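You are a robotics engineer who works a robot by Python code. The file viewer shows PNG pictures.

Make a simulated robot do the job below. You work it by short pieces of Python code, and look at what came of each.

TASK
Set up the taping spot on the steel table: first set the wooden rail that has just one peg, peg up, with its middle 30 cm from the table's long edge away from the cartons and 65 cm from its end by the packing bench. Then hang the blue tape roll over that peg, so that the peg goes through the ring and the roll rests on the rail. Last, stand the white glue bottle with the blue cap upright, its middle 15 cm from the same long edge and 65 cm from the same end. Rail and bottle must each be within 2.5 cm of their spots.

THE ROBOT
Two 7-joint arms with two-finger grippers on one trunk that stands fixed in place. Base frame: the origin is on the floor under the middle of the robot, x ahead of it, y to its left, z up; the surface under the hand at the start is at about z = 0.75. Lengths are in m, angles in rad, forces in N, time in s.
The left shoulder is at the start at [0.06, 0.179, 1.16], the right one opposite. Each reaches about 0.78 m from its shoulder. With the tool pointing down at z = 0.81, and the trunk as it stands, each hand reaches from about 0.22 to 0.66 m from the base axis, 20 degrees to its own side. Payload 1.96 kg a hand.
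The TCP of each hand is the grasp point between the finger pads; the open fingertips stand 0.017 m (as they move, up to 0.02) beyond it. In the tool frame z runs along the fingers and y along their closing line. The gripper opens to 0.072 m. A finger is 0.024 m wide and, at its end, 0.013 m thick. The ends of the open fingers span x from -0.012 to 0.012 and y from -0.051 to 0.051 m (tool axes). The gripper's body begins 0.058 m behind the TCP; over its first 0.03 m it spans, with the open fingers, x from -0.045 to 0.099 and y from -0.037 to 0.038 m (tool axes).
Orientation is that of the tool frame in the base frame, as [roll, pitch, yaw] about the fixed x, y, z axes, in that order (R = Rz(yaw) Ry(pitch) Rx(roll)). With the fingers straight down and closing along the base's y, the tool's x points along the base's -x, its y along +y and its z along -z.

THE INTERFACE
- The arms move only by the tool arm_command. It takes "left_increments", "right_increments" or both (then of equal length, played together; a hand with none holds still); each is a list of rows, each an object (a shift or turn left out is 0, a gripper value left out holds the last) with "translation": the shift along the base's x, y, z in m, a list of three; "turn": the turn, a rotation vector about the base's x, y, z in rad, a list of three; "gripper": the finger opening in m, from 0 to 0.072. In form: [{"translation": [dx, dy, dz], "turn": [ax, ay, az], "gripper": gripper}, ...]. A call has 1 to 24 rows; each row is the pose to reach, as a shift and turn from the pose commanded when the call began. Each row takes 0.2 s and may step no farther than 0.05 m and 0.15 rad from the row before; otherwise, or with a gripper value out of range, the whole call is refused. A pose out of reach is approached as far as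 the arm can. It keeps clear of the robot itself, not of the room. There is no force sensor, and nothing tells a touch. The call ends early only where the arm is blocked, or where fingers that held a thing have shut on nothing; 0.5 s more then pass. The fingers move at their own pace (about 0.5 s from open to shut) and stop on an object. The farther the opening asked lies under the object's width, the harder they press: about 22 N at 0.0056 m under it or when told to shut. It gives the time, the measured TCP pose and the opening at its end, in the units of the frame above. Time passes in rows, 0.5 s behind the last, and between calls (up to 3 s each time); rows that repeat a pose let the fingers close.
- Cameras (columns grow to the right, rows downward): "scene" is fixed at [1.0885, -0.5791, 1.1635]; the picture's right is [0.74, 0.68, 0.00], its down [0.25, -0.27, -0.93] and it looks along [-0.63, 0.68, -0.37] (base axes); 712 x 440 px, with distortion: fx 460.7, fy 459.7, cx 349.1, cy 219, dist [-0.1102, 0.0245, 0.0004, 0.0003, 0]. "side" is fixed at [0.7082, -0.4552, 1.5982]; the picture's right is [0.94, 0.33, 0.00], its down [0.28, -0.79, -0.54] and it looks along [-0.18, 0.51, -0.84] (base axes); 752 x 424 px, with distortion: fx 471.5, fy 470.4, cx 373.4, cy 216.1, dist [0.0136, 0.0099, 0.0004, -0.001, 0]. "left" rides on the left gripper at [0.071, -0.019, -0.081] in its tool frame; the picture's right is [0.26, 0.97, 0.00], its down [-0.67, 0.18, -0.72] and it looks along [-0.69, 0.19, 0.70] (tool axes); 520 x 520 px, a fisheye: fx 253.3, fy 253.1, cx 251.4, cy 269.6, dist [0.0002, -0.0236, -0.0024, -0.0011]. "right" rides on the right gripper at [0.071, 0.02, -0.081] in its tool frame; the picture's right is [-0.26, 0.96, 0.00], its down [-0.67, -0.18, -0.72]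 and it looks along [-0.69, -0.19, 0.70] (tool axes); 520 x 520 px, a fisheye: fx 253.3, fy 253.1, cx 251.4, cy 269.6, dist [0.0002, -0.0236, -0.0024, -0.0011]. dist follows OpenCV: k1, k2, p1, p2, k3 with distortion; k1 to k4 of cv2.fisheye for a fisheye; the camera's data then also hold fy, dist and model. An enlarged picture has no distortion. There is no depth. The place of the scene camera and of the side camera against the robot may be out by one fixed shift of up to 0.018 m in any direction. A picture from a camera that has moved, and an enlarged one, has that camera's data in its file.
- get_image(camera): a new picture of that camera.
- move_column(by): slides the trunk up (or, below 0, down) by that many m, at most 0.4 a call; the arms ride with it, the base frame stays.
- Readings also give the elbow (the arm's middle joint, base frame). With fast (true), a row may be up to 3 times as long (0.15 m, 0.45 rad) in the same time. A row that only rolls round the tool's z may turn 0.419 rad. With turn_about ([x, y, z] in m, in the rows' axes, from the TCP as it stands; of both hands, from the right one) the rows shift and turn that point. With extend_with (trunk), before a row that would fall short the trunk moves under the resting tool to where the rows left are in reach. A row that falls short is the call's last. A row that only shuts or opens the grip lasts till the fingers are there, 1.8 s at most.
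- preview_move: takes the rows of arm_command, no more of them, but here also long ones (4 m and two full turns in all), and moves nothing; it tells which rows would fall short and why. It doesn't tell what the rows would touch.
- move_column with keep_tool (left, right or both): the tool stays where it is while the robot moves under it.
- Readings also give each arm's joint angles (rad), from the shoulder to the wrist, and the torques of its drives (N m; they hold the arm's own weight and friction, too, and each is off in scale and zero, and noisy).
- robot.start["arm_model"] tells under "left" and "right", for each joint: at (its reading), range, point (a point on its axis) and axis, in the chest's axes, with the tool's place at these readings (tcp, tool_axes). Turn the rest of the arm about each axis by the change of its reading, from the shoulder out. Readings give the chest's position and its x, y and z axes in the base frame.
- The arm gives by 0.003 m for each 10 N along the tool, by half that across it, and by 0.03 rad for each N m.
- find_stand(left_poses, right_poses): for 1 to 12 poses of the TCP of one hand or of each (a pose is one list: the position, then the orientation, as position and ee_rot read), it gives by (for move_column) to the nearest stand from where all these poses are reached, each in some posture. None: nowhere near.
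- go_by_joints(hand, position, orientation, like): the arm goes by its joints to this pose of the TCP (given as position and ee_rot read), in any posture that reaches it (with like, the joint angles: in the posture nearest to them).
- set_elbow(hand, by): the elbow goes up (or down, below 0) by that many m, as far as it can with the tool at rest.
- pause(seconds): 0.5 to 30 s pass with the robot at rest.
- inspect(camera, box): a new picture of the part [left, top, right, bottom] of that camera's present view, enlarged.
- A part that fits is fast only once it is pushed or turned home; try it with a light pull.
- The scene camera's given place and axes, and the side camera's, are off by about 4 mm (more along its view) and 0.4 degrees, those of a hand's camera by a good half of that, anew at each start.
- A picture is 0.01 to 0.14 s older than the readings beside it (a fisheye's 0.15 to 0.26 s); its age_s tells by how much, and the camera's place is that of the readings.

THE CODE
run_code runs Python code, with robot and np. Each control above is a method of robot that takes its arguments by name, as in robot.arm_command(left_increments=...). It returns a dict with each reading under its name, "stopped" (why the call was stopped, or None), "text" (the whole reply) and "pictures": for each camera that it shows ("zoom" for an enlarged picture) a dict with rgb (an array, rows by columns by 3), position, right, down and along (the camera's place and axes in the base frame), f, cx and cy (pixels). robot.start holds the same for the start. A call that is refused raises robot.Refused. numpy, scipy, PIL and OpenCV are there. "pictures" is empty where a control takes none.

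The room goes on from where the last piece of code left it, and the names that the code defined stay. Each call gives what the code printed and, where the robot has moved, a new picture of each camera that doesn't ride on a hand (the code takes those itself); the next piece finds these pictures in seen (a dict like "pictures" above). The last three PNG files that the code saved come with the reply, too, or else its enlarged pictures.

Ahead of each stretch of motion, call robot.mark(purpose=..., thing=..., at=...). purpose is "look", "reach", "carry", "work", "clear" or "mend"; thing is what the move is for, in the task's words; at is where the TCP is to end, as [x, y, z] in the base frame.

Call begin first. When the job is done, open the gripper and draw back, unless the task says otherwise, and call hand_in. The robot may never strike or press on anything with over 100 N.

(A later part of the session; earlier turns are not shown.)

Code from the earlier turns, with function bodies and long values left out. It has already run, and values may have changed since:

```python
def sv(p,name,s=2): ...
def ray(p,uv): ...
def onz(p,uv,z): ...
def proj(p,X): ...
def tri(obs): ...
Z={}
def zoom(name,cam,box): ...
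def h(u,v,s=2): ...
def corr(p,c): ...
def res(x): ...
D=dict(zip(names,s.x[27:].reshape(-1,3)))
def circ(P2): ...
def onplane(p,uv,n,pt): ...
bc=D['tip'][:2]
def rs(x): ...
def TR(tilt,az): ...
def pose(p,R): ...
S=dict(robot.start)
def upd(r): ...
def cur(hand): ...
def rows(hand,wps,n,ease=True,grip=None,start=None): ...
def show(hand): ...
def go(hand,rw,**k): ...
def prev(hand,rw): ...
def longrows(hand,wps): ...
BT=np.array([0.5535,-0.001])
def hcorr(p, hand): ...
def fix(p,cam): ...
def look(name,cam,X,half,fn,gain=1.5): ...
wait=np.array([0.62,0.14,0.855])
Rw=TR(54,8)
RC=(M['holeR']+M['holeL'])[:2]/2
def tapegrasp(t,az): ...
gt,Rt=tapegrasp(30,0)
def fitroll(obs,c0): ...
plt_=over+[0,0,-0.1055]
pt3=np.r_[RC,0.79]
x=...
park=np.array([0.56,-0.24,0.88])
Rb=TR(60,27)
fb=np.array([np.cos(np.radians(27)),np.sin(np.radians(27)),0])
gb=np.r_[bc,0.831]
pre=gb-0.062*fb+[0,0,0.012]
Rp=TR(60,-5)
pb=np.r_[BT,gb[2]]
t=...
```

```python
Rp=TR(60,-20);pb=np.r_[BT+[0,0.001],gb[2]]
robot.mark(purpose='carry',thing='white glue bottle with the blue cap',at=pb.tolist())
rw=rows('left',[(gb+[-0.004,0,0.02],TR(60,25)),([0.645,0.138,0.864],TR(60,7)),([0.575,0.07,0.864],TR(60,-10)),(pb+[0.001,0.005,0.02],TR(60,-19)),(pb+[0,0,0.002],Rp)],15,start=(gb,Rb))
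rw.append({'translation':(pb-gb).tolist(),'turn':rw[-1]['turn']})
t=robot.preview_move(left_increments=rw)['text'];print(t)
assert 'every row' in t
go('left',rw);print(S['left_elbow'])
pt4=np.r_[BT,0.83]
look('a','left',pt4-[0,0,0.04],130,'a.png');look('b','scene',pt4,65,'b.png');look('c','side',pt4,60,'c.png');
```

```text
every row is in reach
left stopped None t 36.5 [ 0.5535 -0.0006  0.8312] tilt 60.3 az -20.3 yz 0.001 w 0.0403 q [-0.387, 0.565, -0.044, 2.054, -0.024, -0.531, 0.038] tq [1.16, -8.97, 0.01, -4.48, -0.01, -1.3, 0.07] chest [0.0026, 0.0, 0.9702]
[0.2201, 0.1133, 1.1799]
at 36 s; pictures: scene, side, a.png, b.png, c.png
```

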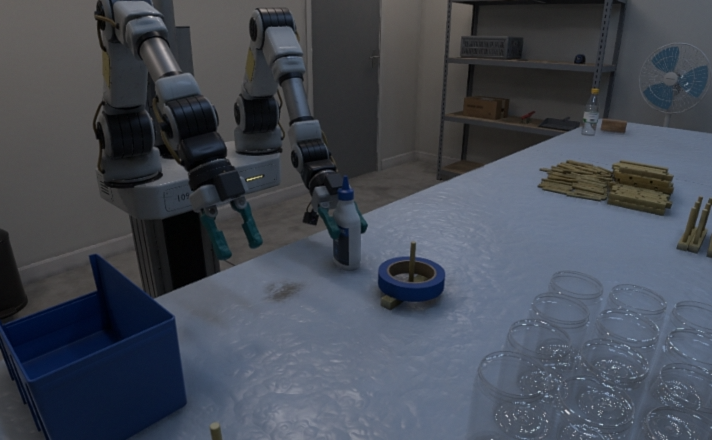

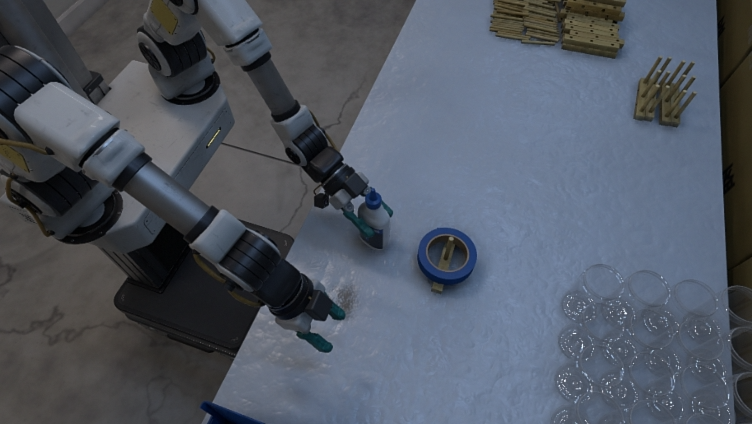

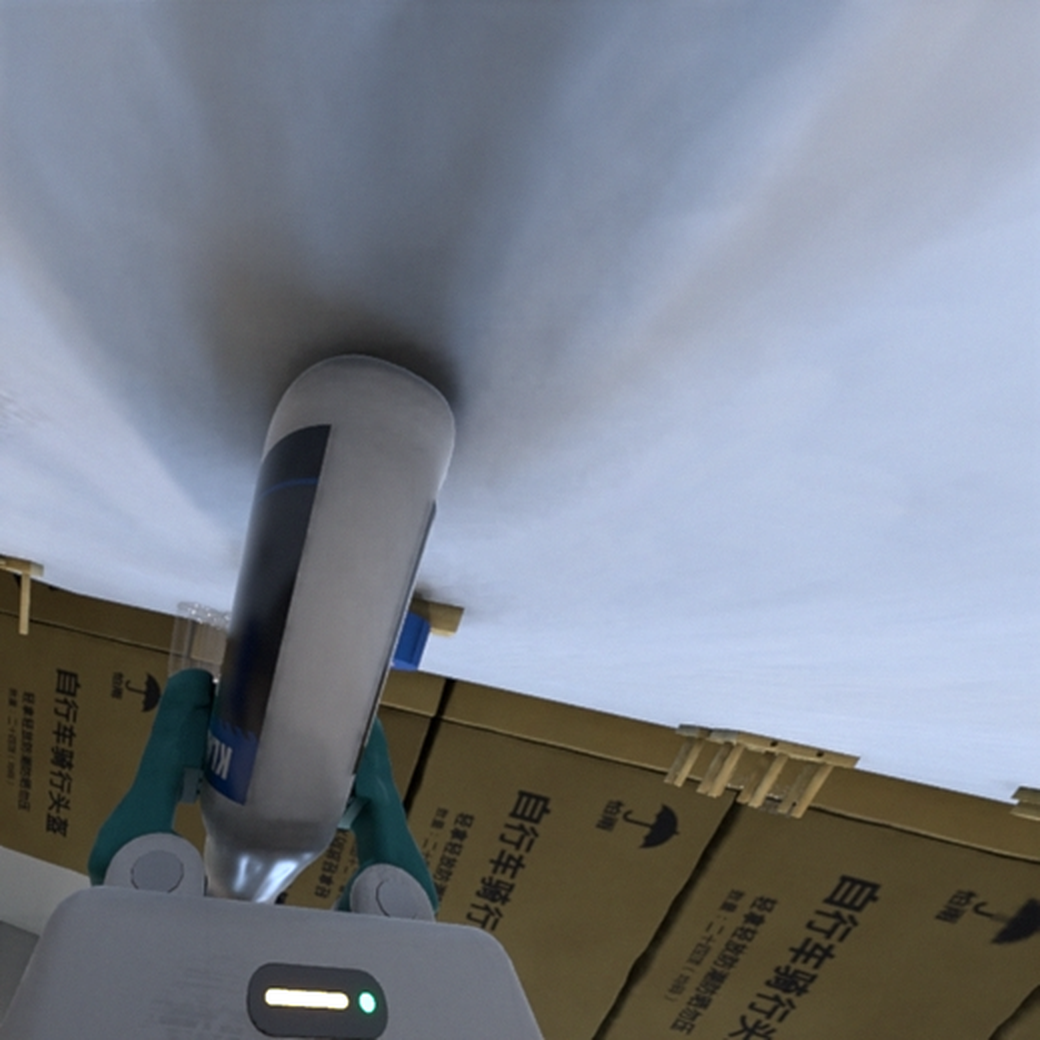

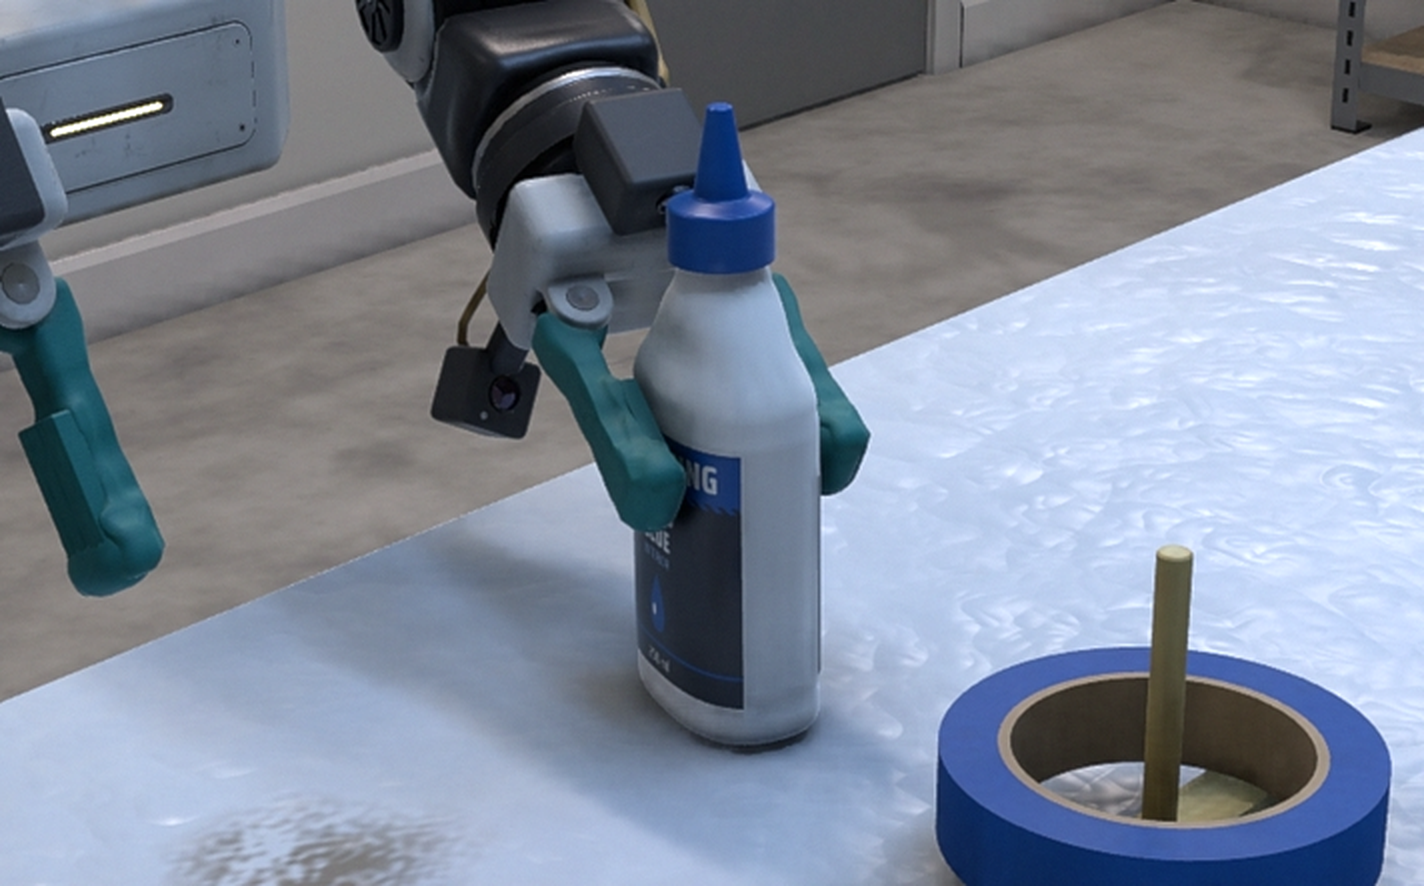

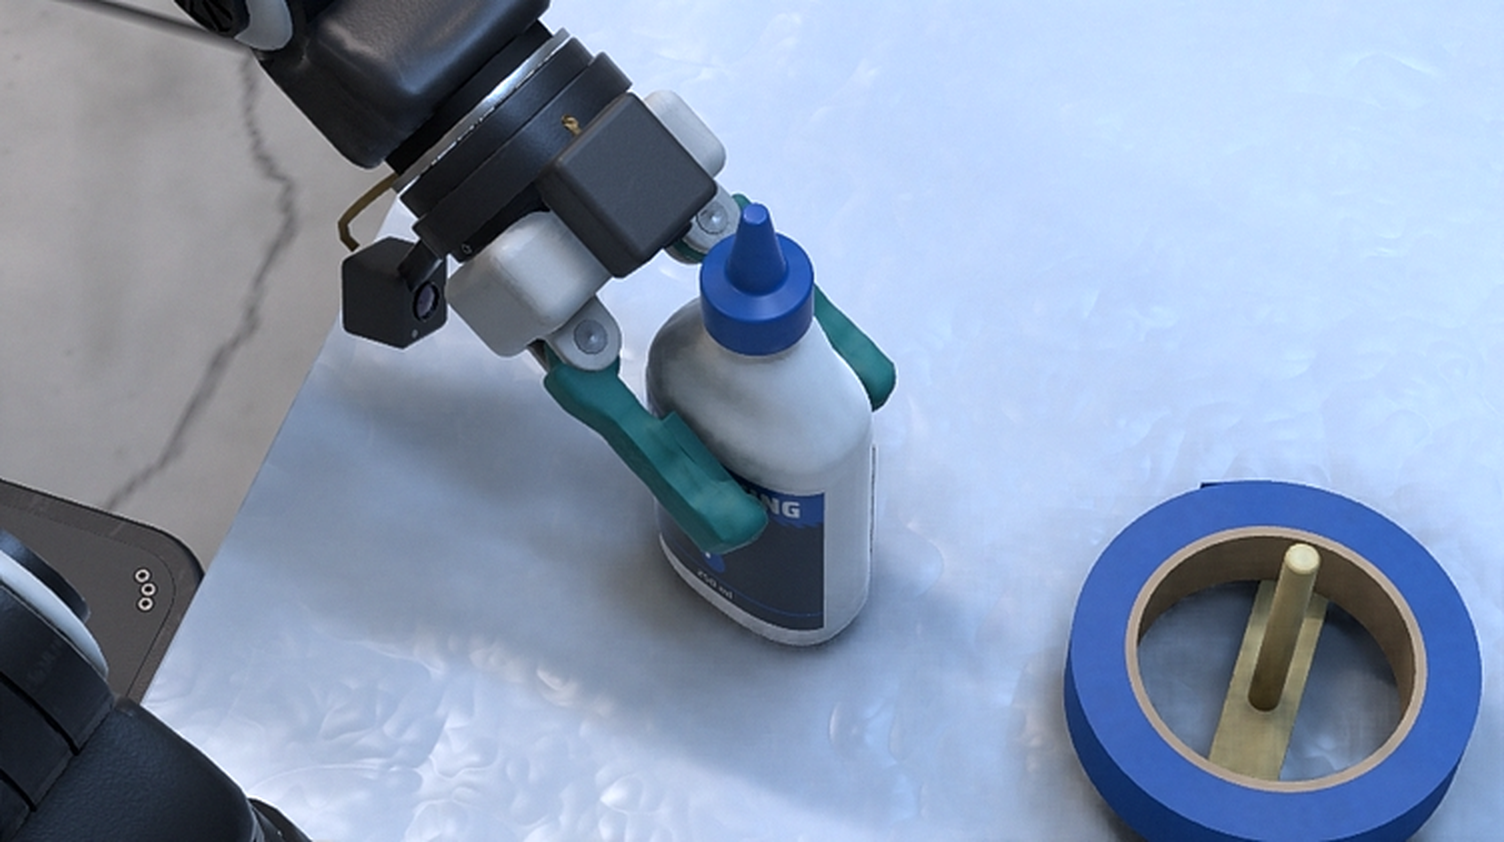

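```python
X,e=tri([(Z['b'],h(719,106)),(Z['c'],h(755,213))]);print(X,e)
assert abs(X[2]-D['tip'][2])<0.0025 and np.linalg.norm(X[:2]-BT)<0.008
fp=np.array([np.cos(np.radians(-20)),np.sin(np.radians(-20)),0])
end=np.array([0.46,0.11,0.92])
rw=rows('left',[(pb-0.065*fp+[0,0,0.025],Rp),(end,TR(42,-15))],9,start=(pb,Rp))
t=robot.preview_move(left_increments=rw)['text'];print(t)
assert 'every row' in t
robot.mark(purpose='clear',thing='white glue bottle with the blue cap',at=end.tolist())
go('left',[{'gripper':0.072}])
go('left',rw)
pt5=np.array([0.62,0,0.81])
look('b','scene',pt5,75,'b.png');look('c','side',pt5+[-0.03,0,0],70,'c.png');
```

```text
[ 0.5536 -0.0003  0.9262] [4.469606657699701e-05, 4.469606657688461e-05]
every row is in reach
left stopped None t 37.2 [0.5538 0.0009 0.831 ] tilt 60.1 az -20.3 yz 0.002 w 0.0717 q [-0.384, 0.569, -0.044, 2.053, -0.028, -0.531, 0.04] tq [0.01, -9.08, -0.51, -4.84, 0.12, -1.36, -0.06] chest [0.0024, -0.0001, 0.9702]
left stopped None t 40.6 [0.4599 0.1103 0.921 ] tilt 42.1 az -15.0 yz -0.000 w 0.0717 q [1.733, 0.162, 1.906, 2.344, -0.468, 0.129, 0.3] tq [0.11, 0.63, 0.73, -5.85, 0.16, -1.04, 0.06] chest [0.0027, 0.0009, 0.9712]
at 41 s; pictures: scene, side, b.png, c.png
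```

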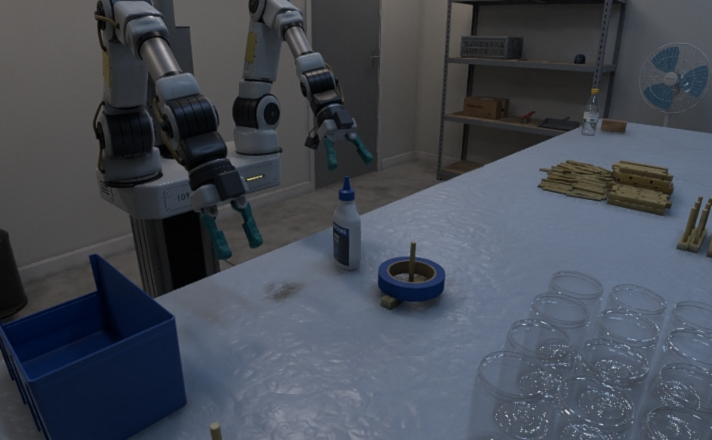

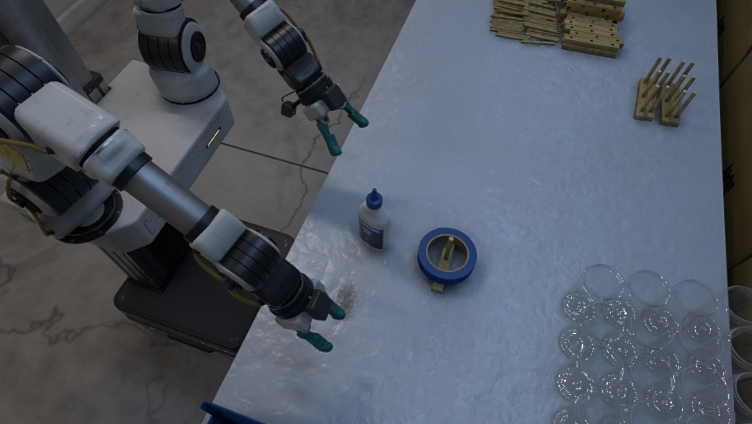

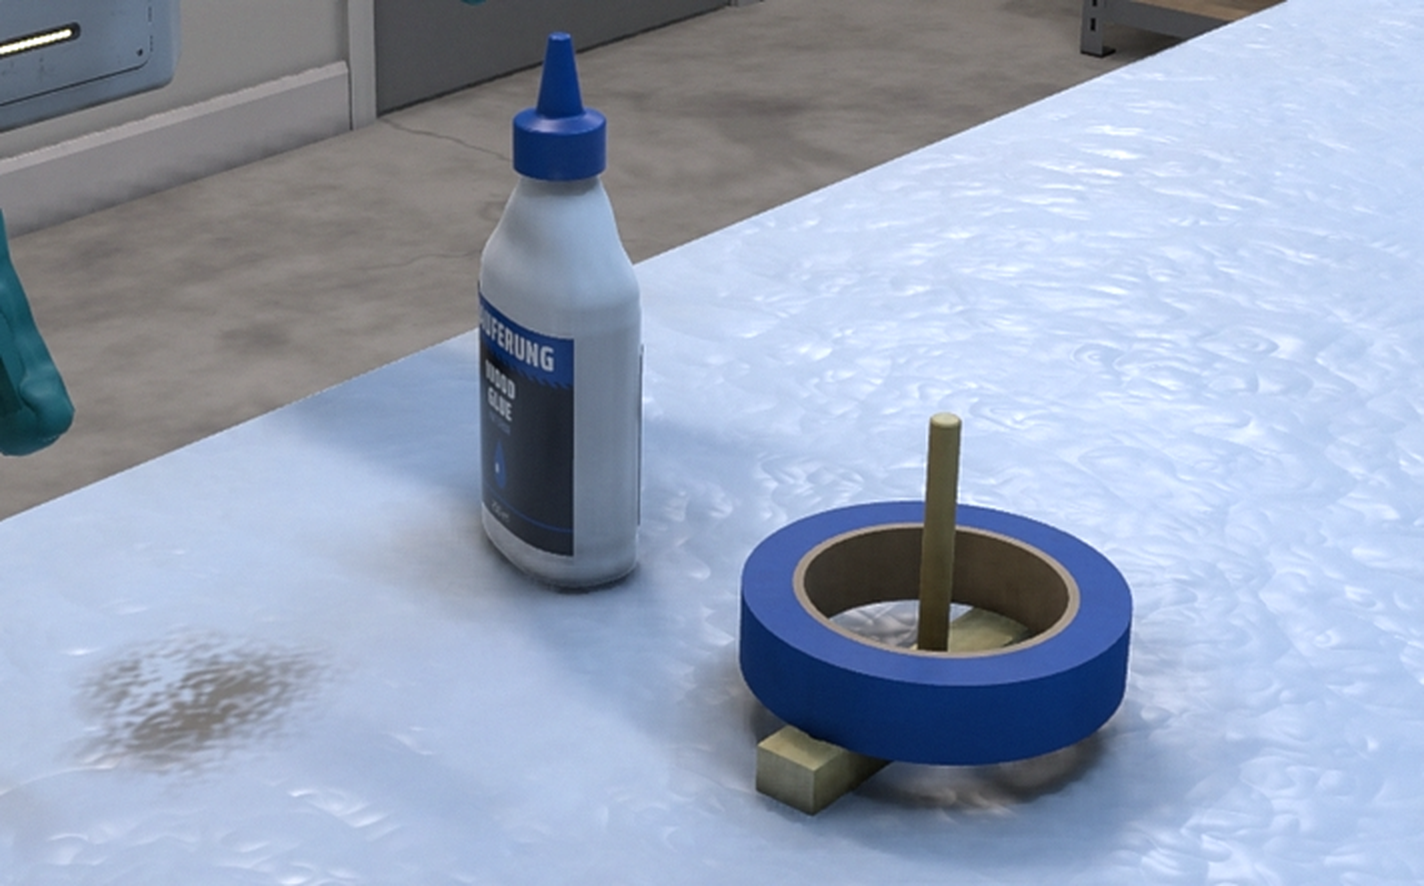

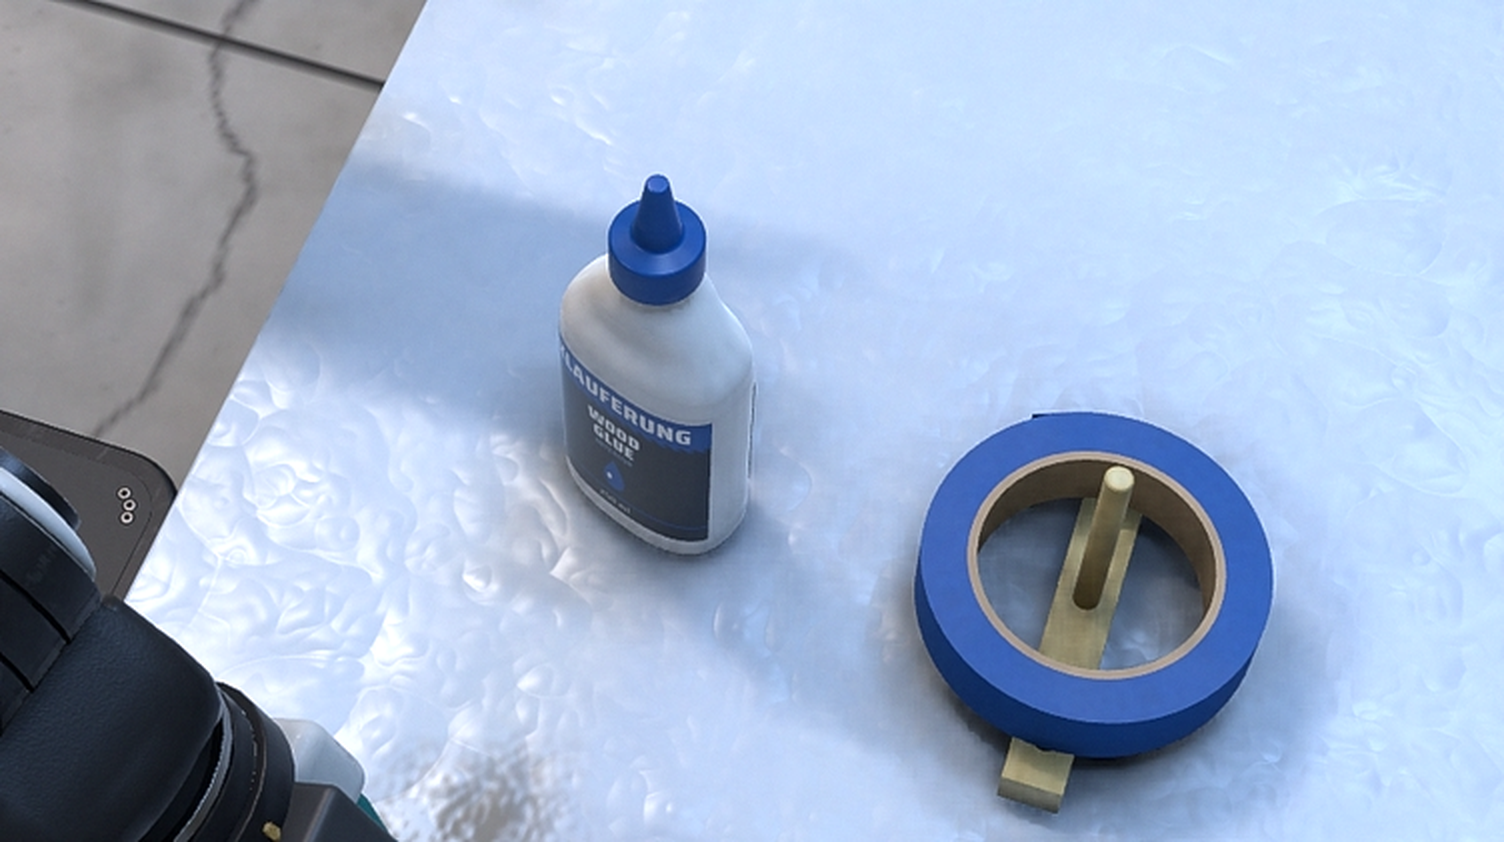

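```python
ex=onz(Z['c'],[h(428,0),h(178,493)],0.7512)[:,0].mean()
for n,a,b in [('bottle',(559,36),(657,183)),('rail',(945,418),(1119,478))]:
    X,e=tri([(Z['b'],h(*a)),(Z['c'],h(*b))]);print(n,X,'from edge %.3f, from end %.3f'%(X[0]-ex,X[1]+0.651))
x=fitroll([(Z['b'],0.056,0,[(741,587),(1133,605),(900,501),(960,685)]),(Z['c'],0.056,0,[(918,570),(1274,567),(1090,412),(1095,724)])],[0.705,0,0.79])
```

```text
bottle [0.5555 0.0007 0.9257] from edge 0.152, from end 0.652
rail [ 0.7049 -0.0011  0.8441] from edge 0.301, from end 0.650
roll top centre [ 0.7052 -0.0017  0.7911] tilt deg [-1.6482 -1.5252] rms 0.00037447799291376527
at 41 s; pictures: none, as the robot has not moved
```

Request:
hand_in()

```text
Handed in.
```

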